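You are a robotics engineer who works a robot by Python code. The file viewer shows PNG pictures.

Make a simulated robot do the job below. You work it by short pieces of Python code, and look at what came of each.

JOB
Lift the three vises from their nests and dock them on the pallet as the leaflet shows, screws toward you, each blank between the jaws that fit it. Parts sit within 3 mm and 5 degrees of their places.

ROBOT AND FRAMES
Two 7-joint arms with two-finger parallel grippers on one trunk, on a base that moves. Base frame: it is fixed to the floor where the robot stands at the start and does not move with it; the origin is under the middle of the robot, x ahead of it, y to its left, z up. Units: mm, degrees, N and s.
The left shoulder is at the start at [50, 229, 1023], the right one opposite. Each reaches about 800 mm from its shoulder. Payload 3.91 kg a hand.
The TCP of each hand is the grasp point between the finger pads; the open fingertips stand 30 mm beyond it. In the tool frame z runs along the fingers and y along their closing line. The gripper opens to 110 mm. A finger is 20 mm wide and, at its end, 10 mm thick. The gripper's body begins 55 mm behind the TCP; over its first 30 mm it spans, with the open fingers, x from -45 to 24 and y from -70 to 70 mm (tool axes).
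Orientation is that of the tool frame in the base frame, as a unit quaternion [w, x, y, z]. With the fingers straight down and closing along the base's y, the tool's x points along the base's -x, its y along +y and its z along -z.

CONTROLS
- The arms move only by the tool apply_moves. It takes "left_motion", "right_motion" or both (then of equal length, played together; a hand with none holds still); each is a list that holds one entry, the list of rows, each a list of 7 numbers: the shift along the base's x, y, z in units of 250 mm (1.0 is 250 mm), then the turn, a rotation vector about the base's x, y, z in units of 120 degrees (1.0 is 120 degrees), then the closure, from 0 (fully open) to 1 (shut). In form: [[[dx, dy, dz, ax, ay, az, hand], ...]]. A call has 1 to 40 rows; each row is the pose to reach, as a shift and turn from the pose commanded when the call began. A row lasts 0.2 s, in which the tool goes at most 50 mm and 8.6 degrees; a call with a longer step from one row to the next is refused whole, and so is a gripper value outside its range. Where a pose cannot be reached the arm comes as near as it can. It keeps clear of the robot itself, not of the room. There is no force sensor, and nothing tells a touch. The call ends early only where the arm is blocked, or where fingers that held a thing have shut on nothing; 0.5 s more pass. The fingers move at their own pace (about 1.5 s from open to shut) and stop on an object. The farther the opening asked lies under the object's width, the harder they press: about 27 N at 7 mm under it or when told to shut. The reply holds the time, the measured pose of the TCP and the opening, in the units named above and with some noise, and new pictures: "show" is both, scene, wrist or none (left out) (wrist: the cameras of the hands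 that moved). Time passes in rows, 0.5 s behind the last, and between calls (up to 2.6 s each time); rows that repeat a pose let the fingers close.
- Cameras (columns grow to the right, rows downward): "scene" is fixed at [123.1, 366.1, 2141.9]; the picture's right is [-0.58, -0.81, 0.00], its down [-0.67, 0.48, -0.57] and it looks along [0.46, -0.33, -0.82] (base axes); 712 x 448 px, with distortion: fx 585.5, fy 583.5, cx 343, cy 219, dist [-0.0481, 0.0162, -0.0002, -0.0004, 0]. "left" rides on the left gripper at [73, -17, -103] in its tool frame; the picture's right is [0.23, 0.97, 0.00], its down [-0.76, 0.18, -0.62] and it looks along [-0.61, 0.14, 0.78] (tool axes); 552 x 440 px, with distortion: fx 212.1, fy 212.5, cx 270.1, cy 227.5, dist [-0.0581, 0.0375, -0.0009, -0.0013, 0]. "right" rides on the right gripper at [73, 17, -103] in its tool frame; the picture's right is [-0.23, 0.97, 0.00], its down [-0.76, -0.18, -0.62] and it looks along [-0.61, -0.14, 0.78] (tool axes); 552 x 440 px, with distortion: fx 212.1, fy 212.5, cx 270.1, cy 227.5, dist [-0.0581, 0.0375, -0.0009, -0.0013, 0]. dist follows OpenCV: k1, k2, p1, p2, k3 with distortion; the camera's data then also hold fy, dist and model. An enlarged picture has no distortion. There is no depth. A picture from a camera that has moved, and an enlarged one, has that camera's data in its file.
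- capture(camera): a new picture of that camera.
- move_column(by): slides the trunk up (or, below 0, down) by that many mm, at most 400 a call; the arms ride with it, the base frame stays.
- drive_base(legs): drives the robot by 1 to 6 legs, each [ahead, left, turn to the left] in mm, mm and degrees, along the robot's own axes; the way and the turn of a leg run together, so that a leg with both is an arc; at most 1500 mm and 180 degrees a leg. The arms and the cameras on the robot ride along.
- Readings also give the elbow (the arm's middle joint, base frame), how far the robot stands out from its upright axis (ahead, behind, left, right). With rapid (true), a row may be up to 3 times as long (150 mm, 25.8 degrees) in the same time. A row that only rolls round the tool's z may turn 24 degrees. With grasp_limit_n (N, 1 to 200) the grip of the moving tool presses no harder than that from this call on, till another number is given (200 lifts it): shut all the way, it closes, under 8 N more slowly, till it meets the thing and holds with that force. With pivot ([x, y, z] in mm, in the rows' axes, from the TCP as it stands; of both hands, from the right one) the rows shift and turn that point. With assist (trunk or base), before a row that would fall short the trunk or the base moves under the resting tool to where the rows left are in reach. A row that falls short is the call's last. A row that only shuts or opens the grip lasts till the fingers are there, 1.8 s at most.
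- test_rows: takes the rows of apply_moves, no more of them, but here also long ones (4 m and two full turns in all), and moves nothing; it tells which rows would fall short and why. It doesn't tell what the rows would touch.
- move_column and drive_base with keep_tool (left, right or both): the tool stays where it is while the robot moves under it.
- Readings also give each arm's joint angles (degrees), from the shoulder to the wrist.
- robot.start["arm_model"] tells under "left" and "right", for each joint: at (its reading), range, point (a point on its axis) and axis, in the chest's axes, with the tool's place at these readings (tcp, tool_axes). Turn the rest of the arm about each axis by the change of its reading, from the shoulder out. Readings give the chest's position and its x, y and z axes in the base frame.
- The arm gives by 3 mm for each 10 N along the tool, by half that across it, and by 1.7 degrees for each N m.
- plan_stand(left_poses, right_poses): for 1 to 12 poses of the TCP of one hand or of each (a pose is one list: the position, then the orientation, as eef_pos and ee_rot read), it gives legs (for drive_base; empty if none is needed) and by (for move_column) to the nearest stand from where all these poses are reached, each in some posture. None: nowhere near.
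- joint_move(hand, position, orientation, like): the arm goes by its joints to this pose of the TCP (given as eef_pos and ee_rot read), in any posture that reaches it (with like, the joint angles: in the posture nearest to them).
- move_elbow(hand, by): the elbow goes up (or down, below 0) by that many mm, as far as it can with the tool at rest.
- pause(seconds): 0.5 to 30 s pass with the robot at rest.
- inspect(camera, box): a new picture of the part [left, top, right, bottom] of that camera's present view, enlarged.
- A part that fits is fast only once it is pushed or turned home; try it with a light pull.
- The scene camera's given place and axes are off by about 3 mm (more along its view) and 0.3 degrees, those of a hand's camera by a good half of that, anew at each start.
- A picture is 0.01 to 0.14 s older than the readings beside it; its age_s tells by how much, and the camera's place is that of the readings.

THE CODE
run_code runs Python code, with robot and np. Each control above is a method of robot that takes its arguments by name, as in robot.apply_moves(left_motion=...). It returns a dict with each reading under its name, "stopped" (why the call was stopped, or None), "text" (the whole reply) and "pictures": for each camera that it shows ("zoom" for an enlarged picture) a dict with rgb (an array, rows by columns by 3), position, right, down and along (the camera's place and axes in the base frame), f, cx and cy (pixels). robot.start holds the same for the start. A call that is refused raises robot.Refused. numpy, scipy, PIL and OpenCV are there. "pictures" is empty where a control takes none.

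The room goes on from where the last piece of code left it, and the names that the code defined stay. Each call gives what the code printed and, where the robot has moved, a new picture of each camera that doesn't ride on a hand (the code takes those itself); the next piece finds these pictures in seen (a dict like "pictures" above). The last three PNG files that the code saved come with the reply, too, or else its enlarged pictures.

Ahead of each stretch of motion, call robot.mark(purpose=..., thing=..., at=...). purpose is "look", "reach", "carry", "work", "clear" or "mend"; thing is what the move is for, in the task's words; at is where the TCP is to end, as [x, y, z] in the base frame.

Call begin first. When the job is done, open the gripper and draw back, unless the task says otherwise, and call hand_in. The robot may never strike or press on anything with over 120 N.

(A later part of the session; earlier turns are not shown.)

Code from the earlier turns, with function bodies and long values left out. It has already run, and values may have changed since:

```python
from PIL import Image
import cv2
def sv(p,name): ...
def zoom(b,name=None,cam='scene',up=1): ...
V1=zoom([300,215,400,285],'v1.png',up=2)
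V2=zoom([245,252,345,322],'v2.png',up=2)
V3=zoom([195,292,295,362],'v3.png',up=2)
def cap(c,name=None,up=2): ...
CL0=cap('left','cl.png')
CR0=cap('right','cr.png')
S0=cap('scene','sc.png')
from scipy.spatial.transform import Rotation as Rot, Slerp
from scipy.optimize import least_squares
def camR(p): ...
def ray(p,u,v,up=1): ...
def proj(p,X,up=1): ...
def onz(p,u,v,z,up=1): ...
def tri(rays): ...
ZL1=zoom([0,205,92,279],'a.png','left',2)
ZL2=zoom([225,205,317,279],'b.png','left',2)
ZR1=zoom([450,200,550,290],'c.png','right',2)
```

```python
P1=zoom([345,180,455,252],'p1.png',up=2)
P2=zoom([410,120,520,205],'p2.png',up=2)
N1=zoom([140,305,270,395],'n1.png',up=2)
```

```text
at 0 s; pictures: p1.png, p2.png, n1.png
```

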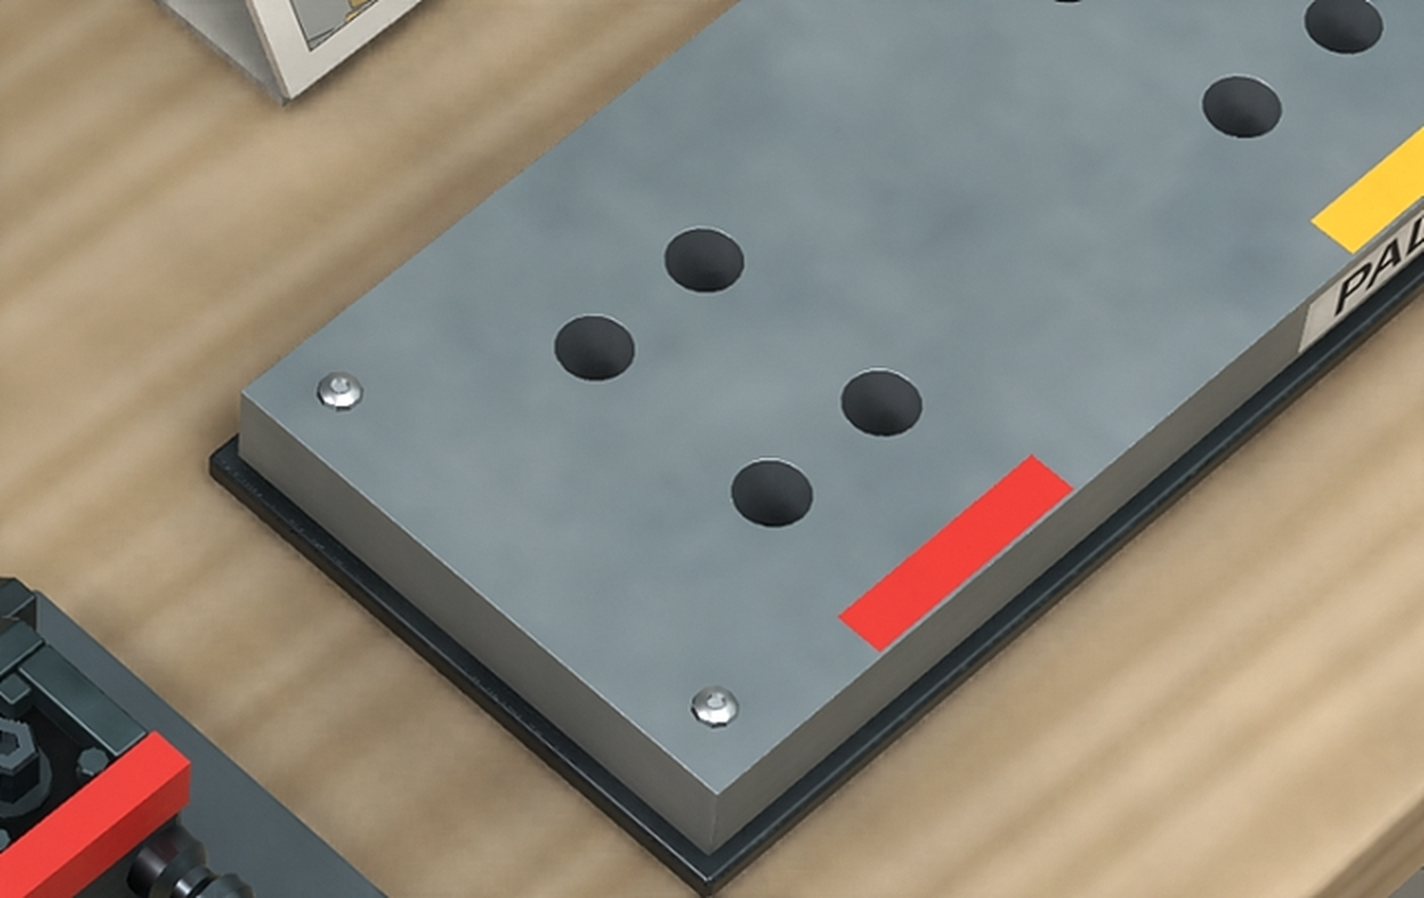

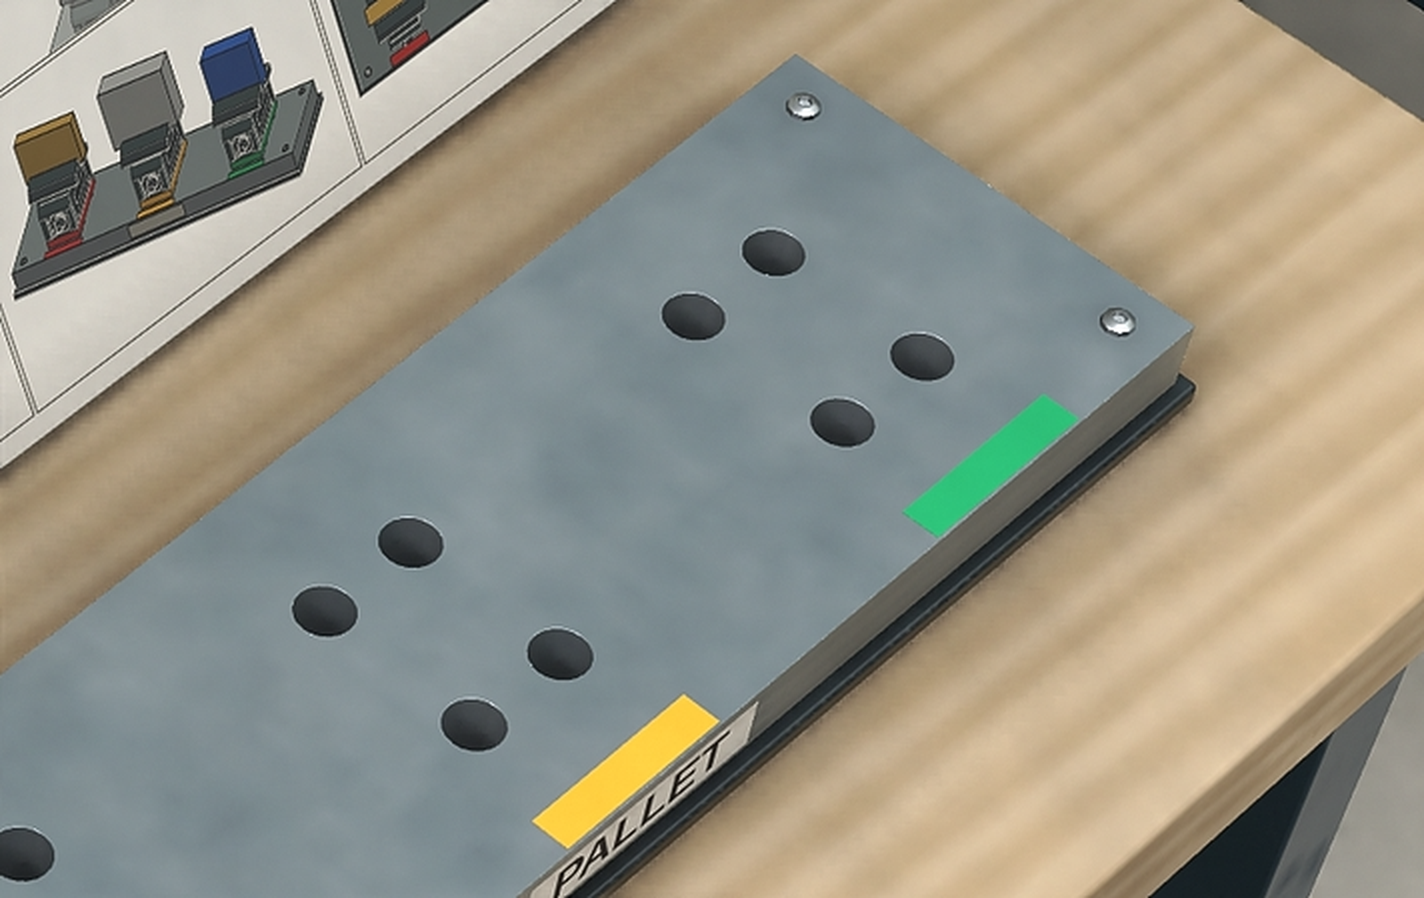

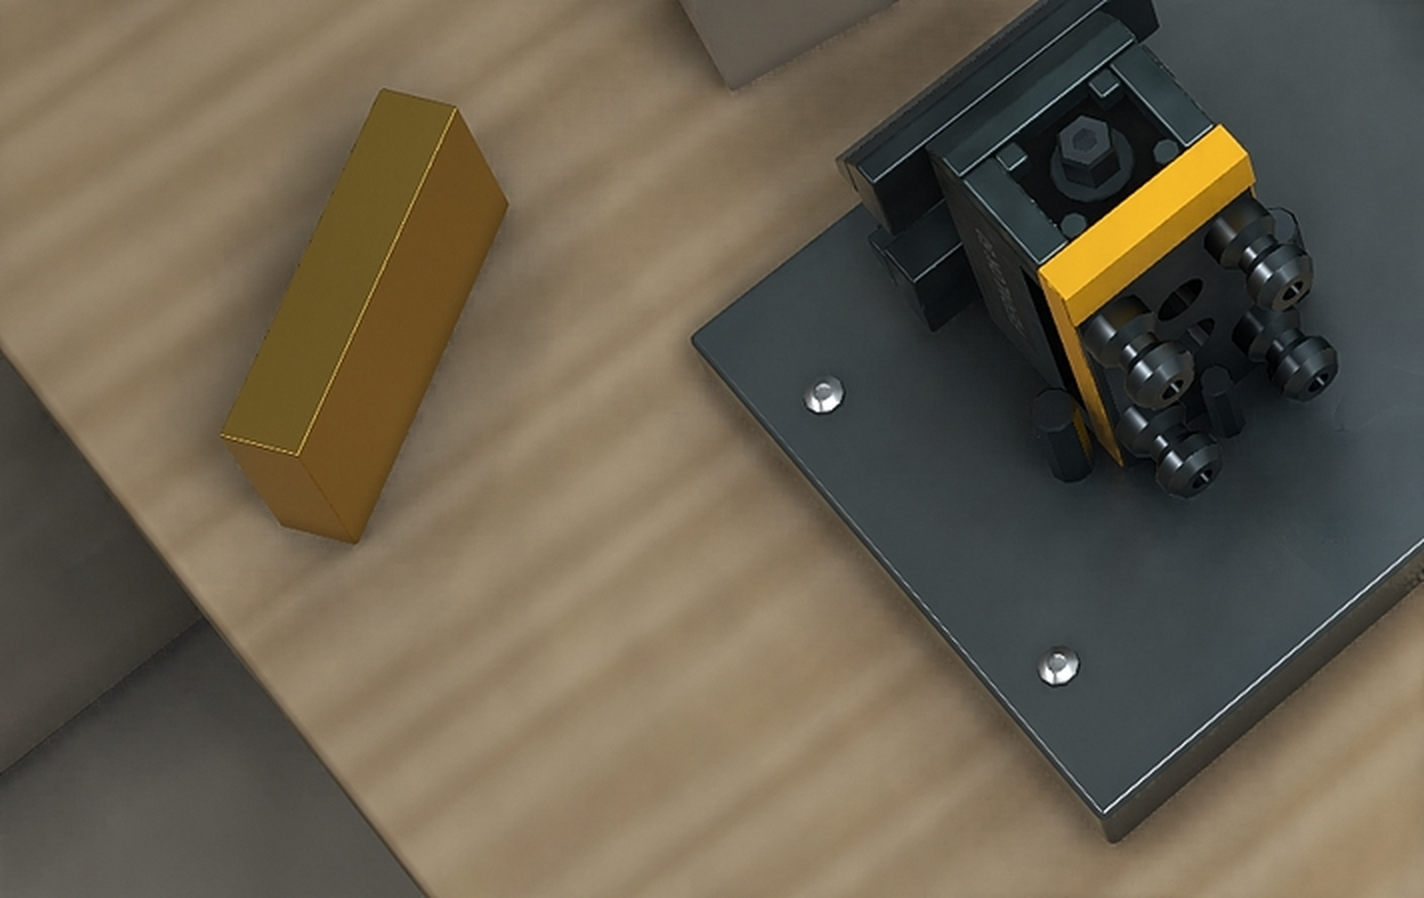

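```python
def T(*a):
    X,e=tri([ray(p,u,v,2) for p,u,v in a]); return X.round(1),e
print('nest screw',T((N1,1058,665),(ZL2,801,567),(ZR1,490,243)))
print('nest corner',T((N1,1104,814),(ZL2,904,438),(ZR1,600,104)))
print('nest corner LR',T((ZL2,904,438),(ZR1,600,104)))
print('nest corner bot',T((N1,1113,843),(ZL2,894,371),(ZR1,529,55)))
print('pal corner',T((P1,717,793),(ZL1,638,362)))
print('pal corner low',T((P1,713,853),(ZL1,740,279)))
print('pal corner bot',T((P1,708,896),(ZL1,782,236)))
print('hole near-left',T((P1,772,492),(ZL1,408,517)))
print('hole near-right',T((P1,881.5,402),(ZL1,213,505)))
print('hole far-right',T((P1,704.5,259),(ZL1,384,693)))
print('red mark',T((P1,838,617),(ZL1,381,399)))
print('yellow corner',T((V3,657,556),(ZR1,647,714)))
print('yellow stud top-left',T((V3,796,668),(ZR1,518,556)))
print('yellow stud bot-left',T((V3,833,783),(ZR1,321,383),(ZL2,551,654)))
print('brass',T((N1,298,455),(ZR1,934,656)),T((N1,356,544),(ZR1,729,496)),T((N1,220,436),(ZR1,959,686)))
```

```text
nest screw (array([634.3, 286.3, 870.7]), [2.28, 0.88, 1.96])
nest corner (array([598.8, 295.3, 869.3]), [2.22, 0.52, 2.11])
nest corner LR (array([599.8, 294.7, 869.6]), [1.06, 1.06])
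nest corner bot (array([598.8, 295.8, 850.3]), [2.27, 0.81, 2.08])
pal corner (array([ 683.9, -212.3,  887.3]), [0.67, 0.67])
pal corner low (array([ 683.6, -212.8,  864.1]), [0.16, 0.16])
pal corner bot (array([ 679. , -209.2,  856.5]), [0.62, 0.62])
hole near-left (array([ 735.6, -268.4,  887.3]), [0.63, 0.63])
hole near-right (array([ 740.2, -301.7,  887.4]), [0.59, 0.59])
hole far-right (array([ 791.7, -295.1,  886.8]), [0.69, 0.69])
red mark (array([ 702.9, -259.2,  888.1]), [0.44, 0.44])
yellow corner (array([663.8, 250.7, 973. ]), [2.4, 2.4])
yellow stud top-left (array([643.7, 239.3, 947.5]), [2.0, 2.0])
yellow stud bot-left (array([643.8, 238.9, 895.1]), [2.2, 1.99, 0.98])
brass (array([763.9, 405.1, 904.8]), [2.26, 2.26]) (array([763.9, 405.3, 850.5]), [2.35, 2.35]) (array([778.5, 417.6, 904.5]), [2.26, 2.26])
at 0 s; pictures: none, as the robot has not moved
```

```python
B1=zoom([195,115,305,185],'b1.png',up=2)
G1=zoom([165,255,275,325],'g1.png',up=2)
RB=zoom([440,220,712,448],'rb.png',up=2)
for n,(u,v) in dict(tl=(142,518),tr=(1121,299),nl=(447,890),leafL=(733,375),leafR=(928,229),leafback=(642,301),backpanel=(178,487)).items():
    print(n,onz(S0,u,v,851,2))
for n,(u,v) in dict(leg=(960,575)).items(): print(n,onz(S0,u,v,0,2))
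print('L foot',onz(CL0,596,260,40,2),onz(CL0,155,215,40,2),onz(CR0,750,214,40,2),onz(CR0,376,362,40,2))
print('wheel',onz(CL0,552,42,50,2),onz(CR0,510,95,50,2))
for (u,v) in [(772,492),(881.5,402),(704.5,259),(595,347),(717,793),(243,392)]: print(onz(P1,u,v,882,2))
for (u,v) in [(474,724),(560,653),(411,541),(325,610),(842,421.5),(922,356),(773.5,251.5),(693.5,315.5),(1193,327),(797,55)]: print(onz(P2,u,v,882,2))
print('red',[onz(V1,u,v,973,2) for u,v in [(616,495),(815,335),(779,302),(581,459),(466,362),(663,209)]])
print('green',[onz(V2,u,v,973,2) for u,v in [(695,522),(912,347),(876,312),(659,485),(556,375),(763,209)]])
print('yellow',[onz(V3,u,v,973,2) for u,v in [(657,556),(892,364),(856,326),(622,516),(519,394),(746,217)]])
```

```text
tl [1156.66  494.09  851.  ]
tr [ 684.21 -818.83  851.  ]
nl [520.77 396.05 851.  ]
leafL [ 901.48 -267.21  851.  ]
leafR [ 956.01 -682.15  851.  ]
leafback [1088.45 -240.94  851.  ]
backpanel [1174.88  437.57  851.  ]
leg [ 723.37 -753.99    0.  ]
L foot [549.08 362.32  40.  ] [ 698.46 -728.67   40.  ] [548.06 351.69  40.  ] [ 709.66 -747.5    40.  ]
wheel [175.92 150.26  50.  ] [ 195.19 -173.09   50.  ]
[ 738.63 -270.58  882.  ]
[ 743.28 -304.18  882.  ]
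[ 794.69 -297.12  882.  ]
[ 789.95 -263.44  882.  ]
[ 686.69 -214.26  882.  ]
[ 824.07 -195.12  882.  ]
[ 759.16 -419.05  882.  ]
[ 763.9  -452.84  882.  ]
[ 815.32 -445.79  882.  ]
[ 810.6  -412.04  882.  ]
[ 779.68 -567.42  882.  ]
[ 784.28 -601.07  882.  ]
[ 835.75 -594.05  882.  ]
[ 831.09 -560.4   882.  ]
[ 749.15 -668.4   882.  ]
[ 886.81 -649.84  882.  ]
red [array([702.69, -44.8 , 973.  ]), array([709.55, -94.9 , 973.  ]), array([719.28, -93.75, 973.  ]), array([712.69, -44.04, 973.  ]), array([742.17, -38.84, 973.  ]), array([748.62, -88.25, 973.  ])]
green [array([682.34, 103.74, 973.  ]), array([689.29,  53.47, 973.  ]), array([698.92,  54.78, 973.  ]), array([692.14, 104.97, 973.  ]), array([721.22, 108.07, 973.  ]), array([728.34,  59.7 , 973.  ])]
yellow [array([661.63, 252.07, 973.  ]), array([668.95, 201.76, 973.  ]), array([678.65, 203.17, 973.  ]), array([671.37, 253.29, 973.  ]), array([701.1 , 256.55, 973.  ]), array([707.49, 208.2 , 973.  ])]
at 0 s; pictures: b1.png, g1.png, rb.png
```

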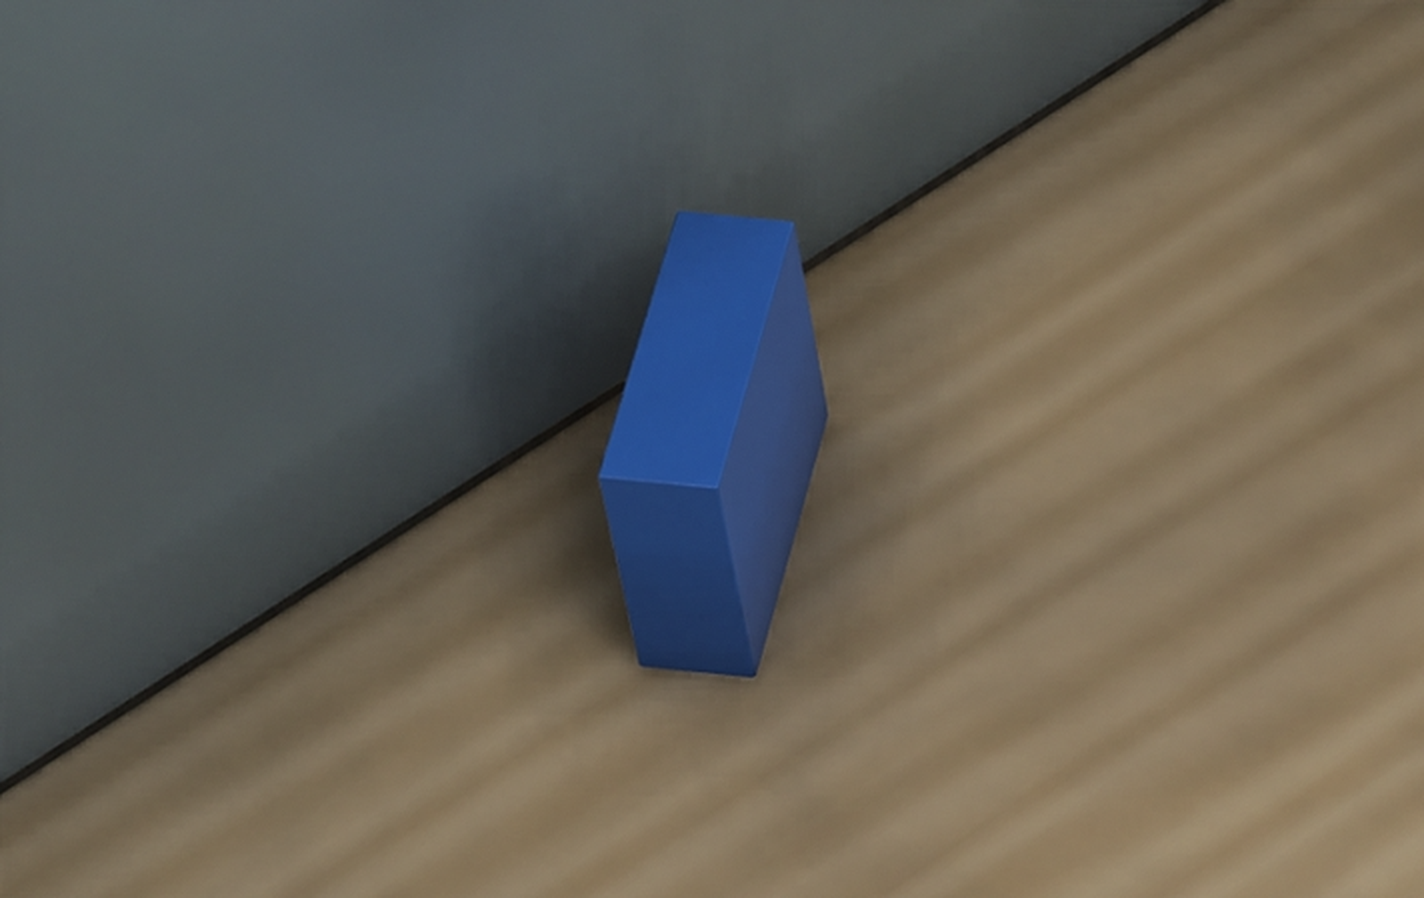

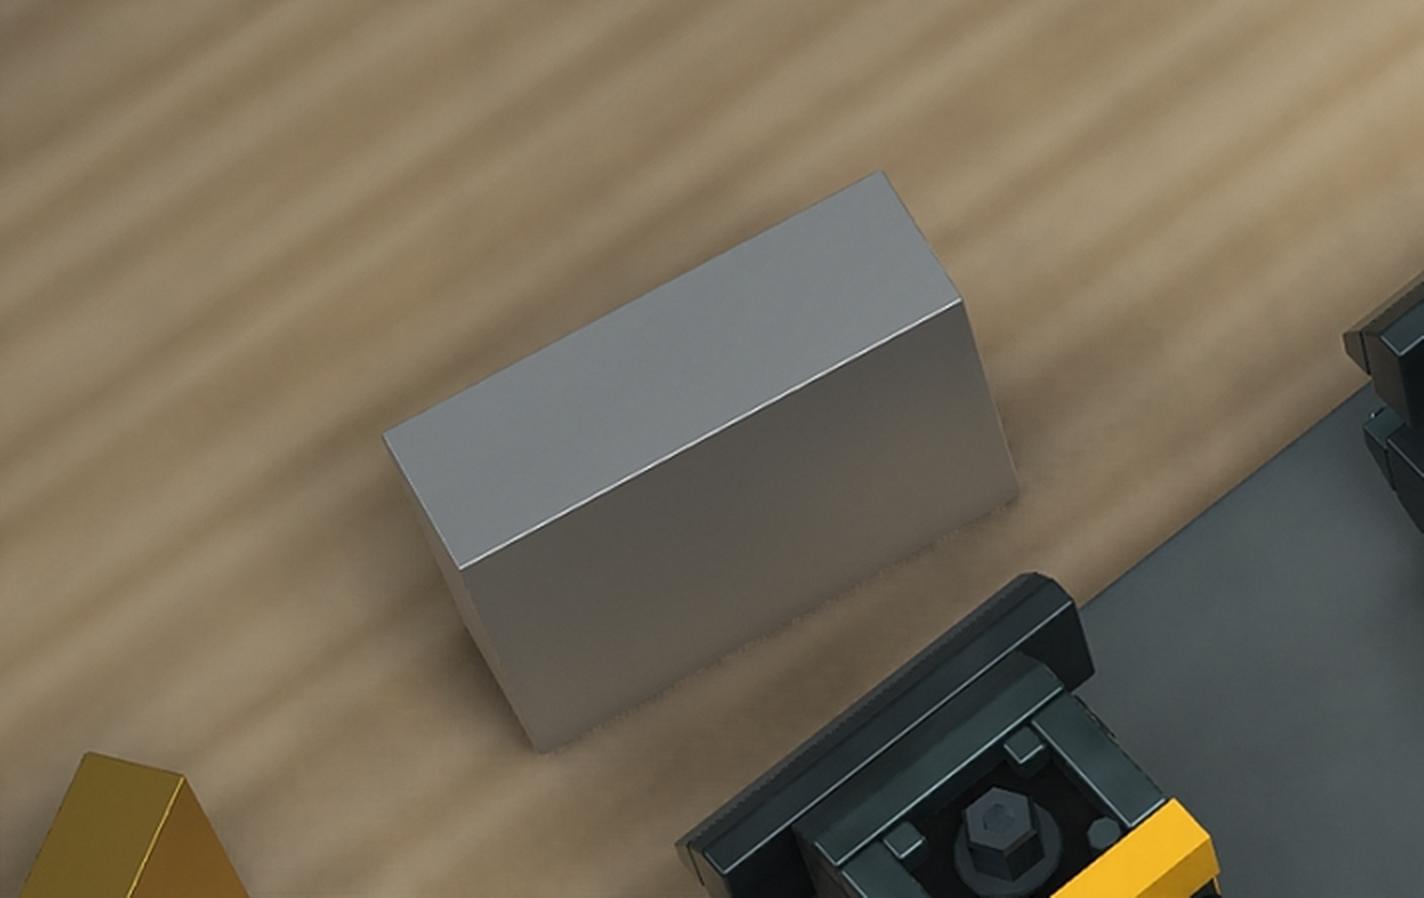

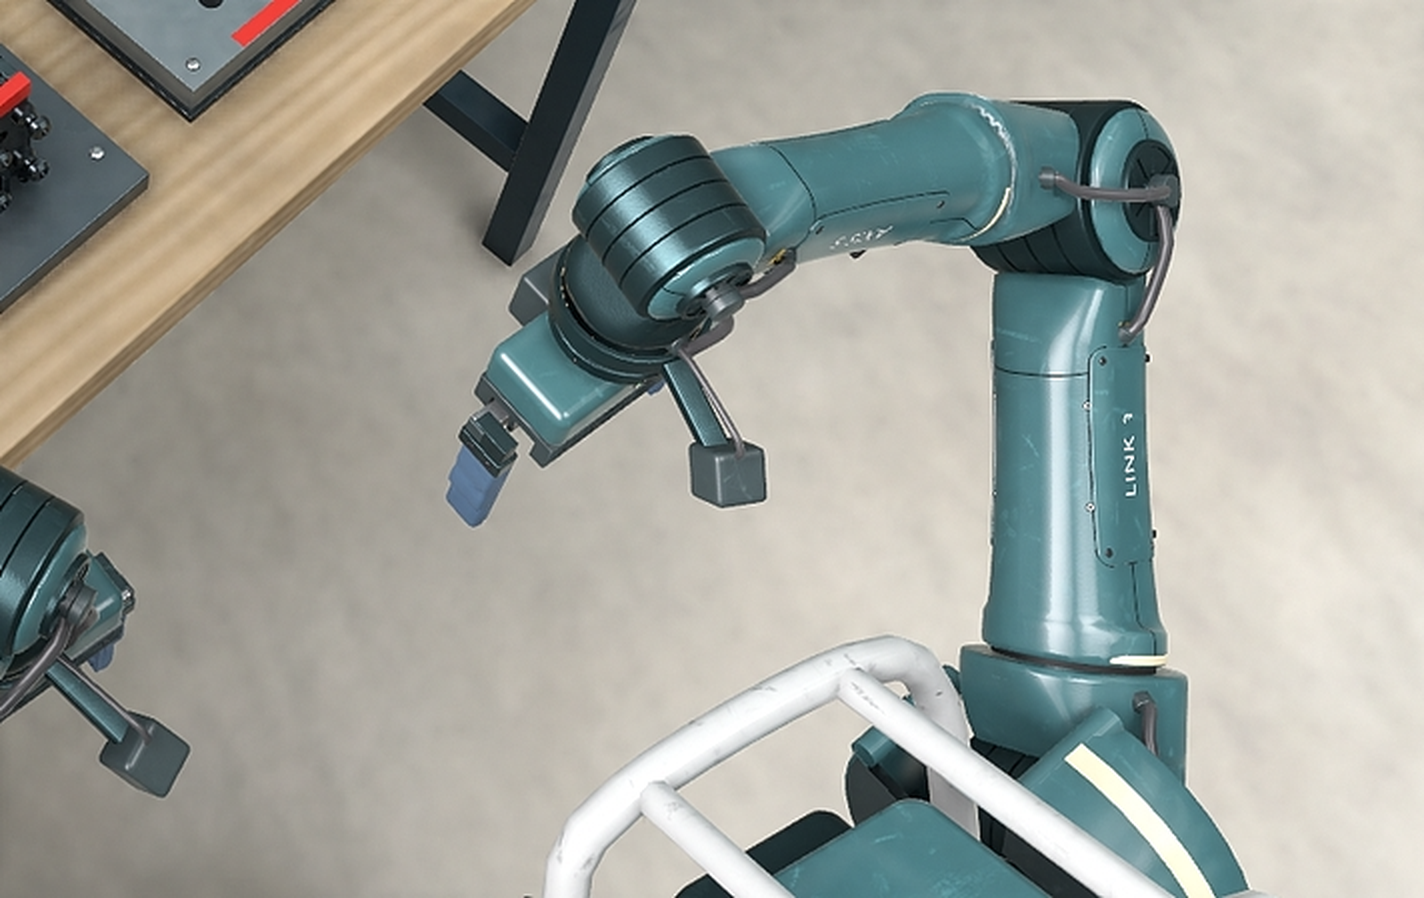

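```python
rs=[robot.capture(camera='right') for i in range(12)]
print(rs[0].keys()); print(rs[0]['text'])
for r in rs[:5]: print(r['pictures']['right']['position'],np.array2string(r['pictures']['right']['along'],precision=4),r.get('right_eef_pos'),r.get('right_joint angles'),r.get('clock'))
ang=np.radians(7.85); EX=np.array([np.cos(ang),np.sin(ang),0]); EY=np.array([-np.sin(ang),np.cos(ang),0]); EZ=np.array([0,0,1.])
BM=np.array([EX,EY,EZ])
def onpl(p,u,v,P0,n,up=2):
    o,r=ray(p,u,v,up); return o+r*((P0-o)@n)/(r@n)
def sym(p,a,b,O):
    # symmetric pair about plane through O normal EY
    o,r1=ray(p,*a,2);_,r2=ray(p,*b,2)
    def f(x):
        A=O+x[0]*EX+x[1]*EY+x[2]*EZ;B=O+x[0]*EX-x[1]*EY+x[2]*EZ
        return np.r_[np.cross(A-o,r1),np.cross(B-o,r2)]
    s=least_squares(f,[0,25,0]);return s.x
Or=(onz(V1,616,495,973,2)+onz(V1,815,335,973,2))/2; Or[2]=921
Og=(onz(V2,695,522,973,2)+onz(V2,912,347,973,2))/2; Og[2]=921
Oy=(onz(V3,657,556,973,2)+onz(V3,892,364,973,2))/2; Oy[2]=921
print(BM@Or,BM@Og,BM@Oy)
print('red jaw top',sym(V1,(357,393),(657,160),Or),'studs',sym(V1,(729,610),(862,503),Or),sym(V1,(727,747),(855,641),Or))
print('green jaw top',sym(V2,(441,394),(767,145),Og),'studs',sym(V2,(822,637),(965,521),Og),sym(V2,(839,766),(977,651),Og))
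for nm,p,O,w,pts in [('red side',V1,Or,25,[(421,336),(434,594),(612,754),(576,722),(574,464),(609,495),(539,468),(553,480),(541,645),(470,378)]),
   ('red jaw',V1,Or,37,[(357,393),(340,376),(320,375),(297,380),(298,400),(320,420),(325,440),(362,473),(367,505),(371,582),(352,563),(328,527),(325,475),(343,458),(302,462),(316,478)]),
   ('green jaw',V2,Og,37,[(441,394),(425,377),(387,374),(390,394),(412,414),(455,468),(471,517),(483,588),(430,483),(406,468)]),
   ('red pin',V1,Or,30,[(544,668),(546,752)])]:
    print(nm); 
    for q in pts: print('  ',q,BM@(onpl(p,*q,O+w*EY,EY)-O))
```

```text
dict_keys(['stopped', 'text', 'taken', 'pictures'])
taken
[ 254.2 -118.1 1231.5] [ 0.6086 -0.1431 -0.7805] None None None
[ 254.2 -118.1 1231.5] [ 0.6086 -0.1431 -0.7805] None None None
[ 254.2 -118.1 1231.5] [ 0.6086 -0.1431 -0.7805] None None None
[ 254.2 -118.1 1231.5] [ 0.6086 -0.1431 -0.7805] None None None
[ 254.2 -118.1 1231.5] [ 0.6086 -0.1431 -0.7805] None None None
[ 689.96 -165.64  921.  ] [690.13 -15.8  921.  ] [690.05 133.92 921.  ]
red jaw top [56.53 38.46 35.58] studs [-21.73  17.01  27.72] [-21.88  16.98 -23.24]
green jaw top [55.87 38.18 39.17] studs [-22.16  16.88  27.84] [-22.49  16.92 -23.54]
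red side
   (421, 336) [53.38 25.   44.73]
   (434, 594) [ 52.67  25.   -48.79]
   (612, 754) [  1.56  25.   -46.51]
   (576, 722) [ 11.77  25.   -47.11]
   (574, 464) [11.59 25.   48.77]
   (609, 495) [ 2.2  25.   49.07]
   (539, 468) [21.2  25.   35.95]
   (553, 480) [17.39 25.   36.23]
   (541, 645) [ 21.52  25.   -29.65]
   (470, 378) [39.87 25.   45.68]
red jaw
   (357, 393) [58.45 37.   31.99]
   (340, 376) [63.19 37.   32.49]
   (320, 375) [69.12 37.   25.98]
   (297, 380) [76.16 37.   16.07]
   (298, 400) [76.26 37.    8.78]
   (320, 420) [69.97 37.    8.92]
   (325, 440) [68.84 37.    3.01]
   (362, 473) [58.27 37.    3.51]
   (367, 505) [57.3  37.   -7.06]
   (371, 582) [ 57.35  37.   -36.02]
   (352, 563) [ 62.85  37.   -35.53]
   (328, 527) [ 69.58  37.   -30.08]
   (325, 475) [ 69.5   37.   -10.59]
   (343, 458) [63.72 37.    2.51]
   (302, 462) [ 76.31  37.   -13.88]
   (316, 478) [ 72.32  37.   -15.05]
green jaw
   (441, 394) [58.38 37.   35.05]
   (425, 377) [62.84 37.   35.44]
   (387, 374) [76.41 37.   18.44]
   (390, 394) [76.89 37.   10.17]
   (412, 414) [70.35 37.   11.32]
   (455, 468) [58.76 37.    6.29]
   (471, 517) [56.56 37.   -9.89]
   (483, 588) [ 57.43  37.   -39.78]
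   (430, 483) [ 69.07  37.   -13.82]
   (406, 468) [ 76.86  37.   -18.63]
red pin
   (544, 668) [ 15.23  30.   -24.62]
   (546, 752) [ 15.07  30.   -57.13]
at 0 s; pictures: none, as the robot has not moved
```

```python
AM=robot.start['arm_model']
def fk(hand,q):
    m=AM[hand]; Rm=np.eye(3); t=np.zeros(3); pts=[]
    for i in range(7):
        a=np.array(m['axis'][i]);a/=np.linalg.norm(a); p=np.array(m['point'][i])
        pts.append(Rm@p+t)
        Ri=Rot.from_rotvec(a*np.radians(q[i]-m['at'][i])).as_matrix()
        t=Rm@(p-Ri@p)+t; Rm=Rm@Ri
    return Rm@np.array(m['tcp'])+t, Rm@np.array(m['tool_axes']).T, np.array(pts)
def ik(hand,P,Rt,q0,w=0.02):
    rg=np.array(AM[hand]['range']); mid=rg.mean(1); sp=(rg[:,1]-rg[:,0])/2
    def f(q):
        p,Rm,_=fk(hand,q)
        return np.r_[p-P,200*Rot.from_matrix(Rm@Rt.T).as_rotvec(),2*((q-mid)/sp)**3]
    s=least_squares(f,np.clip(q0,rg[:,0]+1,rg[:,1]-1),bounds=(rg[:,0],rg[:,1]),max_nfev=60)
    return s.x,np.linalg.norm(s.fun[:6])
def Rtool(z,x):
    z=np.array(z,float);z/=np.linalg.norm(z);x=np.array(x,float);x-=z*(x@z);x/=np.linalg.norm(x);return np.array([x,np.cross(z,x),z]).T
th=np.radians(25);s_,c_=np.sin(th),np.cos(th)
Rn_b=Rtool([-s_,0,-c_],[c_,0,-s_]); Rd_b=Rtool([c_,0,-s_],[s_,0,c_])
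poses={'nR':([715.5,-166,932],Rn_b),'nRup':([750,-166,1020],Rn_b),'nG':([715.5,-16,932],Rn_b),'nY':([715.5,134,932],Rn_b),'nYup':([750,134,1020],Rn_b),
'dR':([712,-386,907],Rd_b),'dY':([712,-536,907],Rd_b),'dG':([712,-686,907],Rd_b),'dRout':([630,-386,960],Rd_b)}
for st in [(330,30,1270),(380,30,1270),(380,60,1230),(380,0,1200),(420,30,1270)]:
    print(st)
    for n,(P,Rt) in poses.items():
        q,e=ik('right',np.array(P)-st,Rt,[50,30,0,60,0,60,0]); el=fk('right',q)[2][3]+st
        print('  ',n,q.round(0),round(e,1),el.round(0))
```

```text
(330, 30, 1270)
   nR [  78.   41. -103.   93.  -81.   85.   51.] 0.0 [ 621. -386. 1212.]
   nRup [  92.   39. -107.   90.  -69.   90.   48.] 0.0 [ 634. -378. 1274.]
   nG [  78.   17. -103.   83.  -77.   82.   63.] 0.0 [ 673. -273. 1200.]
   nY [ 73. -10. -99.  56. -78.  86.  64.] 0.0 [ 669. -128. 1180.]
   nYup [  85.  -11. -100.   52.  -66.   92.   62.] 0.0 [ 680. -121. 1243.]
   dR [-31.  78. -22. 112. -57. -34. -51.] 0.1 [ 358. -500. 1198.]
   dY [-27.  36.  31.  88. -82.  30. -62.] 0.0 [ 283. -391. 1046.]
   dG [ -4.  51.  28.  41. -62.  51. -90.] 0.0 [ 385. -446. 1081.]
   dRout [  5. 100. -77. 127. -66. -55. -35.] 0.1 [ 382. -508. 1304.]
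(380, 30, 1270)
   nR [  75.   46. -102.  105.  -85.   84.   58.] 0.0 [ 650. -408. 1207.]
   nRup [  91.   45. -106.  103.  -71.   89.   56.] 0.0 [ 664. -404. 1270.]
   nG [  76.   21. -103.   95.  -80.   80.   72.] 0.0 [ 717. -292. 1195.]
   nY [  73.   -6. -100.   70.  -79.   83.   75.] 0.0 [ 722. -148. 1176.]
   nYup [  86.   -6. -100.   69.  -66.   87.   72.] 0.0 [ 735. -146. 1247.]
   dR [-52.  45.  13. 116. -38. -10. -96.] 0.0 [ 273. -422. 1121.]
   dY [-32.  28.  41.  92. -83.  38. -66.] 0.0 [ 303. -357. 1035.]
   dG [-12.  46.  43.  48. -70.  57. -89.] 0.0 [ 401. -431. 1066.]
   dRout [ 105.  146. -147.  130.   38.   -1. -172.] 8.3 [ 192. -381. 1188.]
(380, 60, 1230)
   nR [  81.   52. -103.  109.  -81.   87.   55.] 0.0 [ 633. -402. 1195.]
   nRup [  98.   50. -108.  105.  -68.   93.   53.] 0.0 [ 644. -393. 1255.]
   nG [  83.   27. -104.  102.  -76.   81.   72.] 0.0 [ 712. -292. 1188.]
   nY [  80.    1. -101.   81.  -73.   82.   77.] 0.0 [ 735. -152. 1173.]
   nYup [  93.   -0. -102.   77.  -60.   86.   73.] 0.0 [ 740. -148. 1245.]
   dR [ -60.   49.   25.  119.  -20.   -8. -107.] 0.0 [ 268. -408. 1114.]
   dY [-25.  27.  51.  92. -91.  51. -61.] 0.0 [ 327. -323.  981.]
   dG [-12.  53.  42.  43. -67.  59. -87.] 0.0 [ 409. -423. 1053.]
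   dRout [  40.  115. -113.  131.  -82.  -46.  -25.] 0.1 [ 351. -458. 1312.]
(380, 0, 1200)
   nR [  87.   43. -105.  110.  -75.   86.   64.] 0.0 [ 669. -427. 1183.]
   nRup [ 103.   41. -108.  104.  -61.   91.   60.] 0.0 [ 673. -416. 1249.]
   nG [  87.   17. -104.   97.  -70.   81.   76.] 0.0 [ 732. -300. 1179.]
   nY [ 82. -10. -99.  69. -70.  85.  78.] 0.0 [ 728. -154. 1156.]
   nYup [ 95. -12. -99.  63. -57.  91.  73.] 0.0 [ 729. -147. 1224.]
   dR [  3.  98. -68. 132. -54. -52. -46.] 0.0 [ 436. -539. 1225.]
   dY [ -27.   19.   51.  108. -102.   53.  -49.] 0.0 [ 312. -346.  938.]
   dG [-19.  40.  55.  72. -85.  59. -68.] 0.0 [ 368. -439.  980.]
   dRout [ -45.   -5.   51.  144. -109.   53.  -42.] 0.8 [ 220. -216.  972.]
(420, 30, 1270)
   nR [  72.   50. -101.  114.  -88.   83.   63.] 0.0 [ 673. -423. 1201.]
   nRup [  90.   49. -105.  113.  -73.   88.   62.] 0.0 [ 688. -421. 1265.]
   nG [  75.   23. -104.  104.  -83.   79.   79.] 0.0 [ 752. -301. 1188.]
   nY [  72.   -4. -100.   80.  -81.   81.   82.] 0.0 [ 761. -157. 1170.]
   nYup [  86.   -4. -100.   79.  -67.   83.   80.] 0.0 [ 777. -157. 1247.]
   dR [-58.  38.  19. 119. -47.  -4. -91.] 0.0 [ 274. -393. 1127.]
   dY [-28.  18.  53.  94. -89.  51. -69.] 0.0 [ 344. -309. 1008.]
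   dG [-17.  42.  52.  51. -73.  61. -89.] 0.0 [ 419. -420. 1057.]
   dRout [  96.  147. -147.  130.   37.    8. -172.] 6.6 [ 219. -377. 1227.]
at 0 s; pictures: none, as the robot has not moved
```

```python
W1=zoom([180,0,440,200],'a.png','right',2)
W2=zoom([200,0,420,200],'b.png','left',2)
def b2w(P): return BM.T@np.array(P,float)
def quat(Rm):
    x,y,z,w=Rot.from_matrix(Rm).as_quat(); return [w,x,y,z]
def qR(q): return Rot.from_quat([q[1],q[2],q[3],q[0]]).as_matrix()
pl=[list(map(float,list(b2w(P))+quat(BM.T@Rt))) for n,(P,Rt) in poses.items()]
print(robot.plan_stand(right_poses=pl))
```

```text
{'stopped': None, 'text': 'legs: [[300.0, 75.0, 0.0], [0.0, 0.0, 30.0]]\nby: 0.0', 'legs': [[300.0, 75.0, 0.0], [0.0, 0.0, 30.0]], 'by': 0.0, 'pictures': {}}
at 0 s; pictures: scene, a.png, b.png
```

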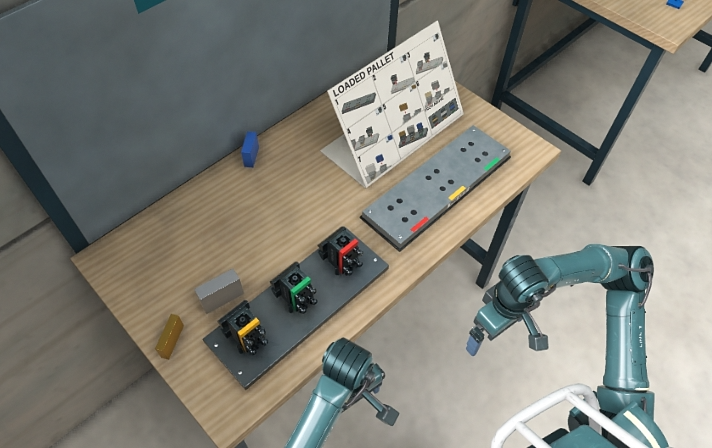

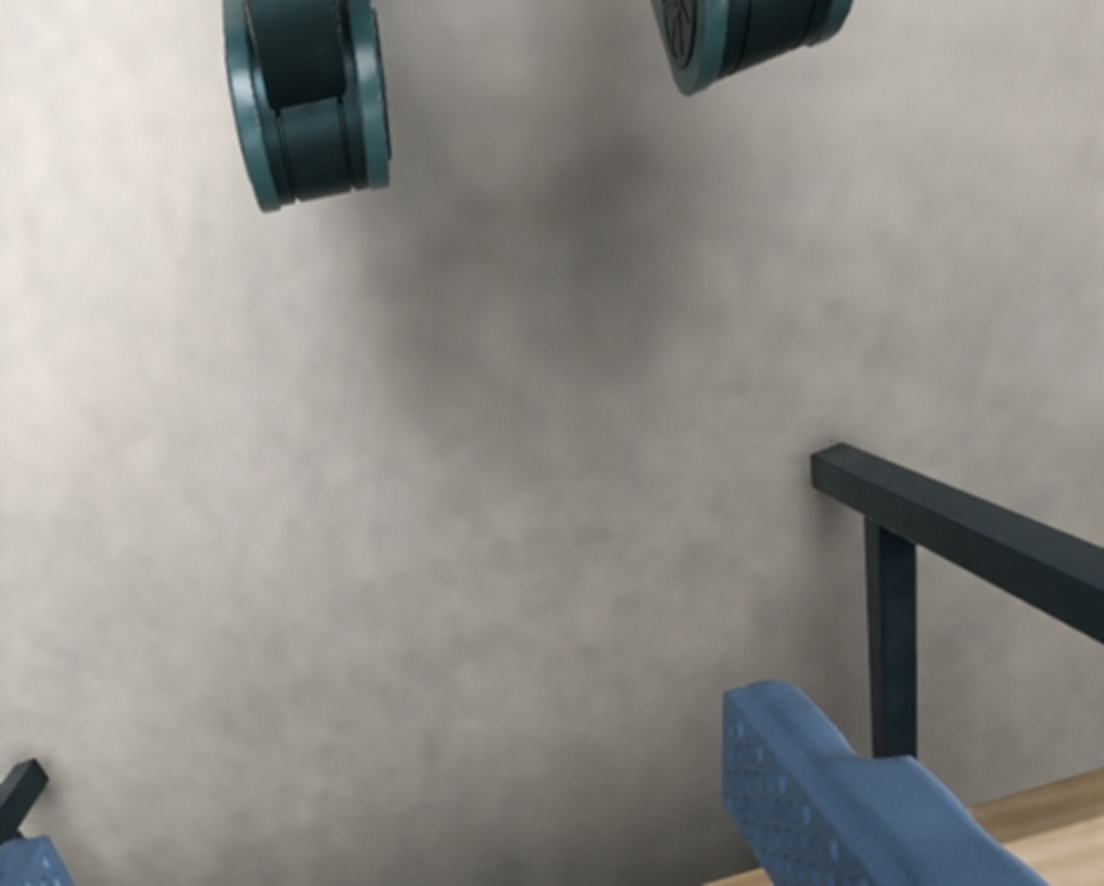

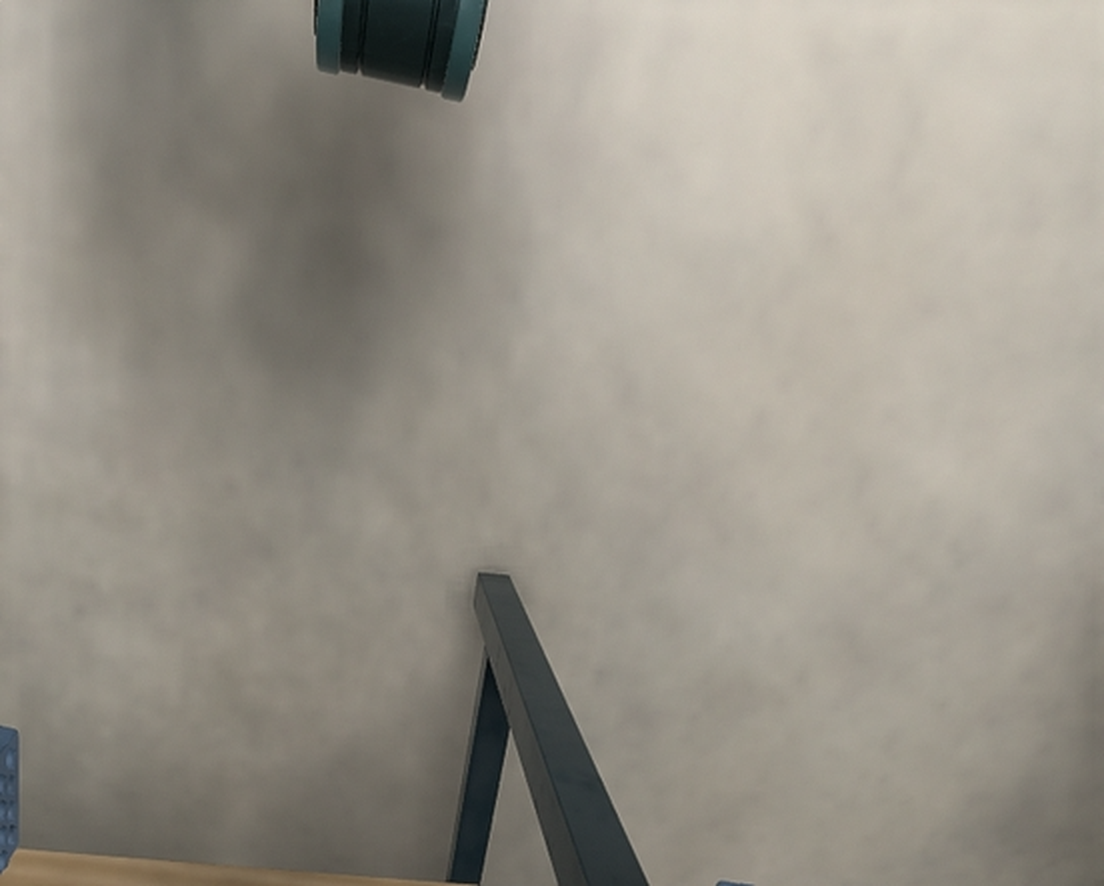

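```python
print(T((W2,320,70),(W1,690,92)),T((W2,460,99),(W1,830,35)))
print([BM@onz(W2,u,v,0,2) for u,v in [(478,574),(509,575)]],[BM@onz(W1,u,v,0,2) for u,v in [(812,455),(843,443),(36,760)]])
print(BM@onz(RB,510,266,0,2),BM@onz(RB,482,243,0,2))
for z in (1100,1200,1300,1400): print(z,onz(RB,890,650,z,2),onz(RB,580,810,z,2),onz(RB,915,805,z,2))
for z in (1000,1023,1100): print(z,onz(RB,1130,830,z,2))
```

```text
(array([218.7, 103. , 402.8]), [0.07, 0.07]) (array([212. , 191.3, 406.5]), [0.25, 0.25])
[array([603.05, 269.42,   0.  ]), array([600.65, 307.38,   0.  ])] [array([605.24, 272.03,   0.  ]), array([605.33, 308.23,   0.  ]), array([ 608.58, -857.39,    0.  ])]
[ 601.23 -848.29    0.  ] [ 639.62 -848.16    0.  ]
1100 [ 156.72 -186.39 1100.  ] [ 188.11  -16.18 1100.  ] [ 101.95 -141.07 1100.  ]
1200 [ 153.49 -133.36 1200.  ] [ 181.87   20.51 1200.  ] [ 103.98  -92.39 1200.  ]
1300 [ 150.26  -80.34 1300.  ] [ 175.63   57.2  1300.  ] [ 106.01  -43.72 1300.  ]
1400 [ 147.04  -27.31 1400.  ] [ 169.39   93.89 1400.  ] [ 108.04    4.96 1400.  ]
1000 [  30.48 -266.7  1000.  ]
1023 [  32.34 -253.95 1023.  ]
1100 [  38.59 -211.28 1100.  ]
at 0 s; pictures: none, as the robot has not moved
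```

```python
def jac(hand,q):
    p,Rm,_=fk(hand,q);J=np.zeros((6,7))
    for i in range(7):
        d=np.array(q,float);d[i]+=.01;p2,R2,_=fk(hand,d)
        J[:,i]=np.r_[p2-p,200*Rot.from_matrix(R2@Rm.T).as_rotvec()]/.01
    return p,Rm,J
def track(q,P,Rt,hand='right'):
    rg=np.array(AM[hand]['range']); mid=rg.mean(1); sp=(rg[:,1]-rg[:,0])/2
    q=np.array(q,float)
    for it in range(4):
        p,Rm,J=jac(hand,q); e=np.r_[P-p,200*Rot.from_matrix(Rt@Rm.T).as_rotvec()]
        Ji=J.T@np.linalg.inv(J@J.T+1e-3*np.eye(6))
        q=q+Ji@e+((np.eye(7)-Ji@J)@(-6*((q-mid)/sp)**5) if it==0 else 0)
        q=np.clip(q,rg[:,0],rg[:,1])
    return q,np.linalg.norm(e)
def Rz(a): return Rot.from_euler('z',a,degrees=True).as_matrix()
def simseq(st,hd,seq,q=None,n=12):
    q=np.array(AM['right']['at']) if q is None else q; C=Rz(hd)
    p0,R0,_=fk('right',q)
    for nm,(P,Rt) in seq:
        P=C.T@(np.array(P)-st);Rt=C.T@Rt
        rv=Rot.from_matrix(Rt@R0.T).as_rotvec()
        if np.linalg.norm(rv)>2.5 and rv[2]>0: rv=rv*(1-2*np.pi/np.linalg.norm(rv))
        em=0;m6=200
        for k in range(1,n+1):
            q,e=track(q,p0+(P-p0)*k/n,Rot.from_rotvec(rv*k/n).as_matrix()@R0);em=max(em,e);m6=min(m6,q[5])
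        print('  ',nm,q.round(0),round(em,1),round(m6),(C@fk('right',q)[2][3]+st).round(0))
        p0,R0=P,Rt
    return q
seq=[(k,poses[k]) for k in ['nRup','nR','dR','nYup','nY','dY','nG','dG']]
for st,hd in [((390,40,1230),0),((330,30,1200),15),((350,40,1150),12),((350,40,1100),15)]:
    print(st,hd); simseq(np.array(st),hd,seq)
```

```text
(390, 40, 1230) 0
   nRup [ 115.   41. -130.  108.  -56.   79.   50.] 0.0 79 [ 666. -381. 1323.]
   nR [  97.   45. -124.  111.  -72.   74.   57.] 0.0 74 [ 669. -398. 1248.]
   dR [ 122.  140. -147.  123. -164.    9.   31.] 67.4 9 [ 255. -397. 1093.]
   nYup [  95.   -4. -103.   75.  -58.   85.   74.] 189.8 27 [ 747. -149. 1250.]
   nY [  85.   -4. -107.   79.  -66.   76.   77.] 0.0 76 [ 746. -148. 1196.]
   dY [ 110.  120. -145.   97. -158.  -15.   45.] 0.0 -15 [ 309. -463. 1165.]
   nG [  87.   23. -110.  102.  -72.   76.   73.] 0.0 -2 [ 733. -291. 1209.]
   dG [ 143.  118. -147.   54.  -23.   44.  -98.] 53.5 11 [ 371. -468. 1112.]
(330, 30, 1200) 15
   nRup [ 121.   60. -131.  107.  -59.   88.   52.] 0.0 88 [ 650. -392. 1275.]
   nR [ 101.   65. -121.  113.  -72.   81.   57.] 0.0 81 [ 651. -404. 1217.]
   dR [ 113.  147. -141.  126. -164.   10.   37.] 12.9 10 [ 264. -410. 1088.]
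   nYup [ 100.   13. -107.   77.  -52.   85.   73.] 102.7 28 [ 743. -148. 1249.]
   nY [  91.   13. -109.   83.  -61.   76.   77.] 0.0 76 [ 747. -148. 1197.]
   dY [  90.  129. -132.   98. -135.  -19.   30.] 0.0 -19 [ 325. -467. 1186.]
   nG [  93.   40. -112.  105.  -67.   76.   73.] 0.0 -4 [ 727. -290. 1207.]
   dG [ 136.  133. -120.   55.  -52.   51.  -84.] 0.0 27 [ 374. -444. 1052.]
(350, 40, 1150) 12
   nRup [ 129.   58. -131.  109.  -53.   93.   52.] 0.0 93 [ 642. -393. 1251.]
   nR [ 109.   65. -122.  117.  -67.   86.   58.] 0.0 86 [ 643. -411. 1189.]
   dR [ 106.  147. -132.  132. -150.   13.   29.] 3.4 13 [ 251. -401. 1069.]
   nYup [ 107.   11. -107.   80.  -46.   87.   74.] 74.5 31 [ 744. -151. 1235.]
   nY [  98.   11. -109.   88.  -55.   77.   79.] 0.0 77 [ 754. -152. 1188.]
   dY [ 109.  143. -120.  104.  -54.   23.  -62.] 29.1 17 [ 274. -417. 1062.]
   nG [-56. 147.  37. 110. -38.  59.  57.] 118.9 -19 [ 705. -281. 1285.]
   dG [  32.  104. -111.   61. -111.  -59.   48.] 2.7 -59 [ 474. -480. 1196.]
(350, 40, 1100) 15
   nRup [ 138.   62. -131.  110.  -50.  101.   55.] 0.0 101 [ 638. -397. 1207.]
   nR [ 118.   71. -121.  120.  -63.   94.   61.] 0.0 94 [ 637. -418. 1146.]
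   dR [ 102.  147. -119.  138. -124.   18.    9.] 49.7 18 [ 270. -408. 1039.]
   nYup [107.  16. -97.  81. -49.  95.  81.] 109.4 37 [ 756. -157. 1184.]
   nY [ 100.   17. -102.   92.  -55.   83.   84.] 0.0 83 [ 764. -162. 1149.]
   dY [ 114.  147. -108.  108.  -71.   35.  -46.] 52.0 35 [ 287. -405.  993.]
   nG [ 73.  44. -69. 113. -72. 106.  88.] 11.0 23 [ 731. -302. 1038.]
   dG [ 119.  132. -105.   65.  -51.   53.  -71.] 0.0 36 [ 359. -446. 1001.]
at 0 s; pictures: none, as the robot has not moved
```

```python
def simseq(st,hd,seq,q=None,n=12,hand='left',sgn=1):
    q=np.array(AM[hand]['at']) if q is None else q; C=Rz(hd)
    p0,R0,_=fk(hand,q)
    for nm,(P,Rt) in seq:
        P=C.T@(np.array(P)-st);Rt=C.T@Rt
        rv=Rot.from_matrix(Rt@R0.T).as_rotvec()
        if np.linalg.norm(rv)>2.5 and rv[2]*sgn<0: rv=rv*(1-2*np.pi/np.linalg.norm(rv))
        em=0;m6=200
        for k in range(1,n+1):
            q,e=track(q,p0+(P-p0)*k/n,Rot.from_rotvec(rv*k/n).as_matrix()@R0,hand);em=max(em,e);m6=min(m6,q[5])
        print('  ',nm,q.round(0),round(em,1),round(m6),(C@fk(hand,q)[2][3]+st).round(0))
        p0,R0=P,Rt
    return q
for st,hd in [((320,-380,1200),0),((320,-360,1130),0),((300,-380,1180),-15),((300,-380,1100),-15)]:
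    print(st,hd); simseq(np.array(st),hd,seq)
```

```text
(320, -380, 1200) 0
   nRup [ 114.   35. -127.   90.  -52.   87.   40.] 0.0 87 [ 614.   16. 1295.]
   nR [ 100.   41. -121.   96.  -65.   81.   47.] 0.0 81 [ 615.   38. 1231.]
   dR [  84.   -2. -130.  115. -164.  104.  136.] 1.0 63 [ 676. -176. 1154.]
   nYup [ 114.   57. -135.   63.  -68.  100.   -3.] 0.0 55 [ 539.  102. 1261.]
   nY [  98.   65. -122.   71.  -77.   93.    2.] 0.0 93 [ 515.  124. 1210.]
   dY [  74.  -22. -120.   87. -161.  100.  123.] 0.0 67 [ 638. -282. 1114.]
   nG [  94.   60. -112.   91.  -76.   93.   28.] 0.0 71 [ 541.  109. 1203.]
   dG [  64.  -23. -117.   57. -164.   96.  112.] 265.3 72 [ 617. -289. 1070.]
(320, -360, 1130) 0
   nRup [ 123.   32. -128.   88.  -44.   93.   41.] 0.0 93 [ 605.   19. 1267.]
   nR [ 110.   38. -122.   99.  -57.   85.   49.] 0.0 85 [ 612.   49. 1206.]
   dR [ 102.   -9. -127.  120. -146.  100.  143.] 0.0 63 [ 669. -197. 1182.]
   nYup [ 122.   57. -132.   66.  -68.  109.    1.] 0.0 60 [ 531.  121. 1215.]
   nY [ 110.   67. -123.   77.  -76.  102.    7.] 0.0 102 [ 502.  148. 1166.]
   dY [  90.  -23. -117.   90. -145.  100.  126.] 37.0 72 [ 648. -269. 1122.]
   nG [ 100.   61. -108.   95.  -72.  101.   33.] 0.0 77 [ 537.  130. 1153.]
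   dG [  79.  -23. -112.   62. -152.   99.  113.] 291.4 77 [ 641. -269. 1068.]
(300, -380, 1180) -15
   nRup [ 122.   60. -130.  100.  -58.   93.   47.] 0.0 93 [ 621.   40. 1259.]
   nR [ 103.   65. -121.  107.  -70.   86.   51.] 0.0 86 [ 618.   55. 1204.]
   dR [  83.   15. -127.  125. -164.  113.  137.] 5.6 72 [ 714. -187. 1130.]
   nYup [ 117.   85. -118.   70.  -88.  115.   -0.] 0.3 71 [ 530.  113. 1192.]
   nY [  99.   91. -113.   78.  -86.  101.    2.] 0.0 101 [ 504.  124. 1175.]
   dY [  78.   -6. -116.   97. -158.  109.  127.] 0.0 72 [ 681. -299. 1107.]
   nG [  96.   85. -110.   99.  -80.   98.   29.] 0.0 75 [ 534.  112. 1178.]
   dG [  76.  -23. -118.   56. -149.   94.  118.] 112.5 77 [ 631. -374. 1103.]
(300, -380, 1100) -15
   nRup [ 133.   57. -131.   97.  -51.  102.   47.] 0.0 102 [ 609.   36. 1213.]
   nR [ 117.   66. -122.  109.  -62.   95.   53.] 0.0 95 [ 606.   62. 1154.]
   dR [ 100.   14. -125.  134. -148.  111.  140.] 0.0 77 [ 715. -195. 1140.]
   nYup [ 129.   82. -117.   67.  -90.  115.   -1.] 60.5 79 [ 539.  108. 1132.]
   nY [ 119.   93. -117.   80.  -91.  115.    3.] 55.2 115 [ 495.  126. 1094.]
   dY [  97.   -9. -116.  105. -139.  106.  133.] 0.0 81 [ 683. -312. 1128.]
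   nG [ 110.   86. -110.  101.  -76.  111.   32.] 0.0 81 [ 525.  116. 1107.]
   dG [  93.  -23. -116.   65. -134.   95.  120.] 102.1 82 [ 641. -377. 1106.]
at 0 s; pictures: none, as the robot has not moved
```

```python
def zero_model(hand):
    m=AM[hand]; Rm=np.eye(3); ax=[]
    for i in range(7):
        a=np.array(m['axis'][i]);a/=np.linalg.norm(a); ax.append(Rm@a)
        Rm=Rm@Rot.from_rotvec(a*np.radians(-m['at'][i])).as_matrix()
    p,Rt,pts=fk(hand,np.zeros(7)); return np.array(ax),pts,p,Rt
for h in ('left','right'):
    for x in zero_model(h): print(x)
```

```text
[[ 0. -1.  0.]
 [ 1.  0.  0.]
 [-0.  0.  1.]
 [-0. -1. -0.]
 [-0. -0.  1.]
 [-0. -1. -0.]
 [-0. -0.  1.]]
[[  50.    164.6     0.  ]
 [  50.    229.      0.  ]
 [  49.98  229.01  -92.96]
 [  70.02  229.04 -310.03]
 [  50.03  229.02 -405.99]
 [  50.04  229.08 -609.97]
 [  49.94  229.03 -664.97]]
[  49.93  229.08 -799.97]
[[-1.  0.  0.]
 [ 0.  1.  0.]
 [-0.  0. -1.]]
[[ 0. -1.  0.]
 [-1.  0.  0.]
 [-0. -0. -1.]
 [-0. -1.  0.]
 [-0.  0. -1.]
 [-0. -1. -0.]
 [ 0.  0. -1.]]
[[  50.   -164.6     0.  ]
 [  50.   -229.      0.  ]
 [  50.04 -228.99  -92.99]
 [  69.97 -228.95 -310.01]
 [  50.   -228.95 -406.01]
 [  49.99 -228.95 -610.  ]
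 [  49.97 -228.89 -665.  ]]
[  49.97 -228.83 -800.  ]
[[-1.  0.  0.]
 [ 0.  1.  0.]
 [-0.  0. -1.]]
at 0 s; pictures: none, as the robot has not moved
```

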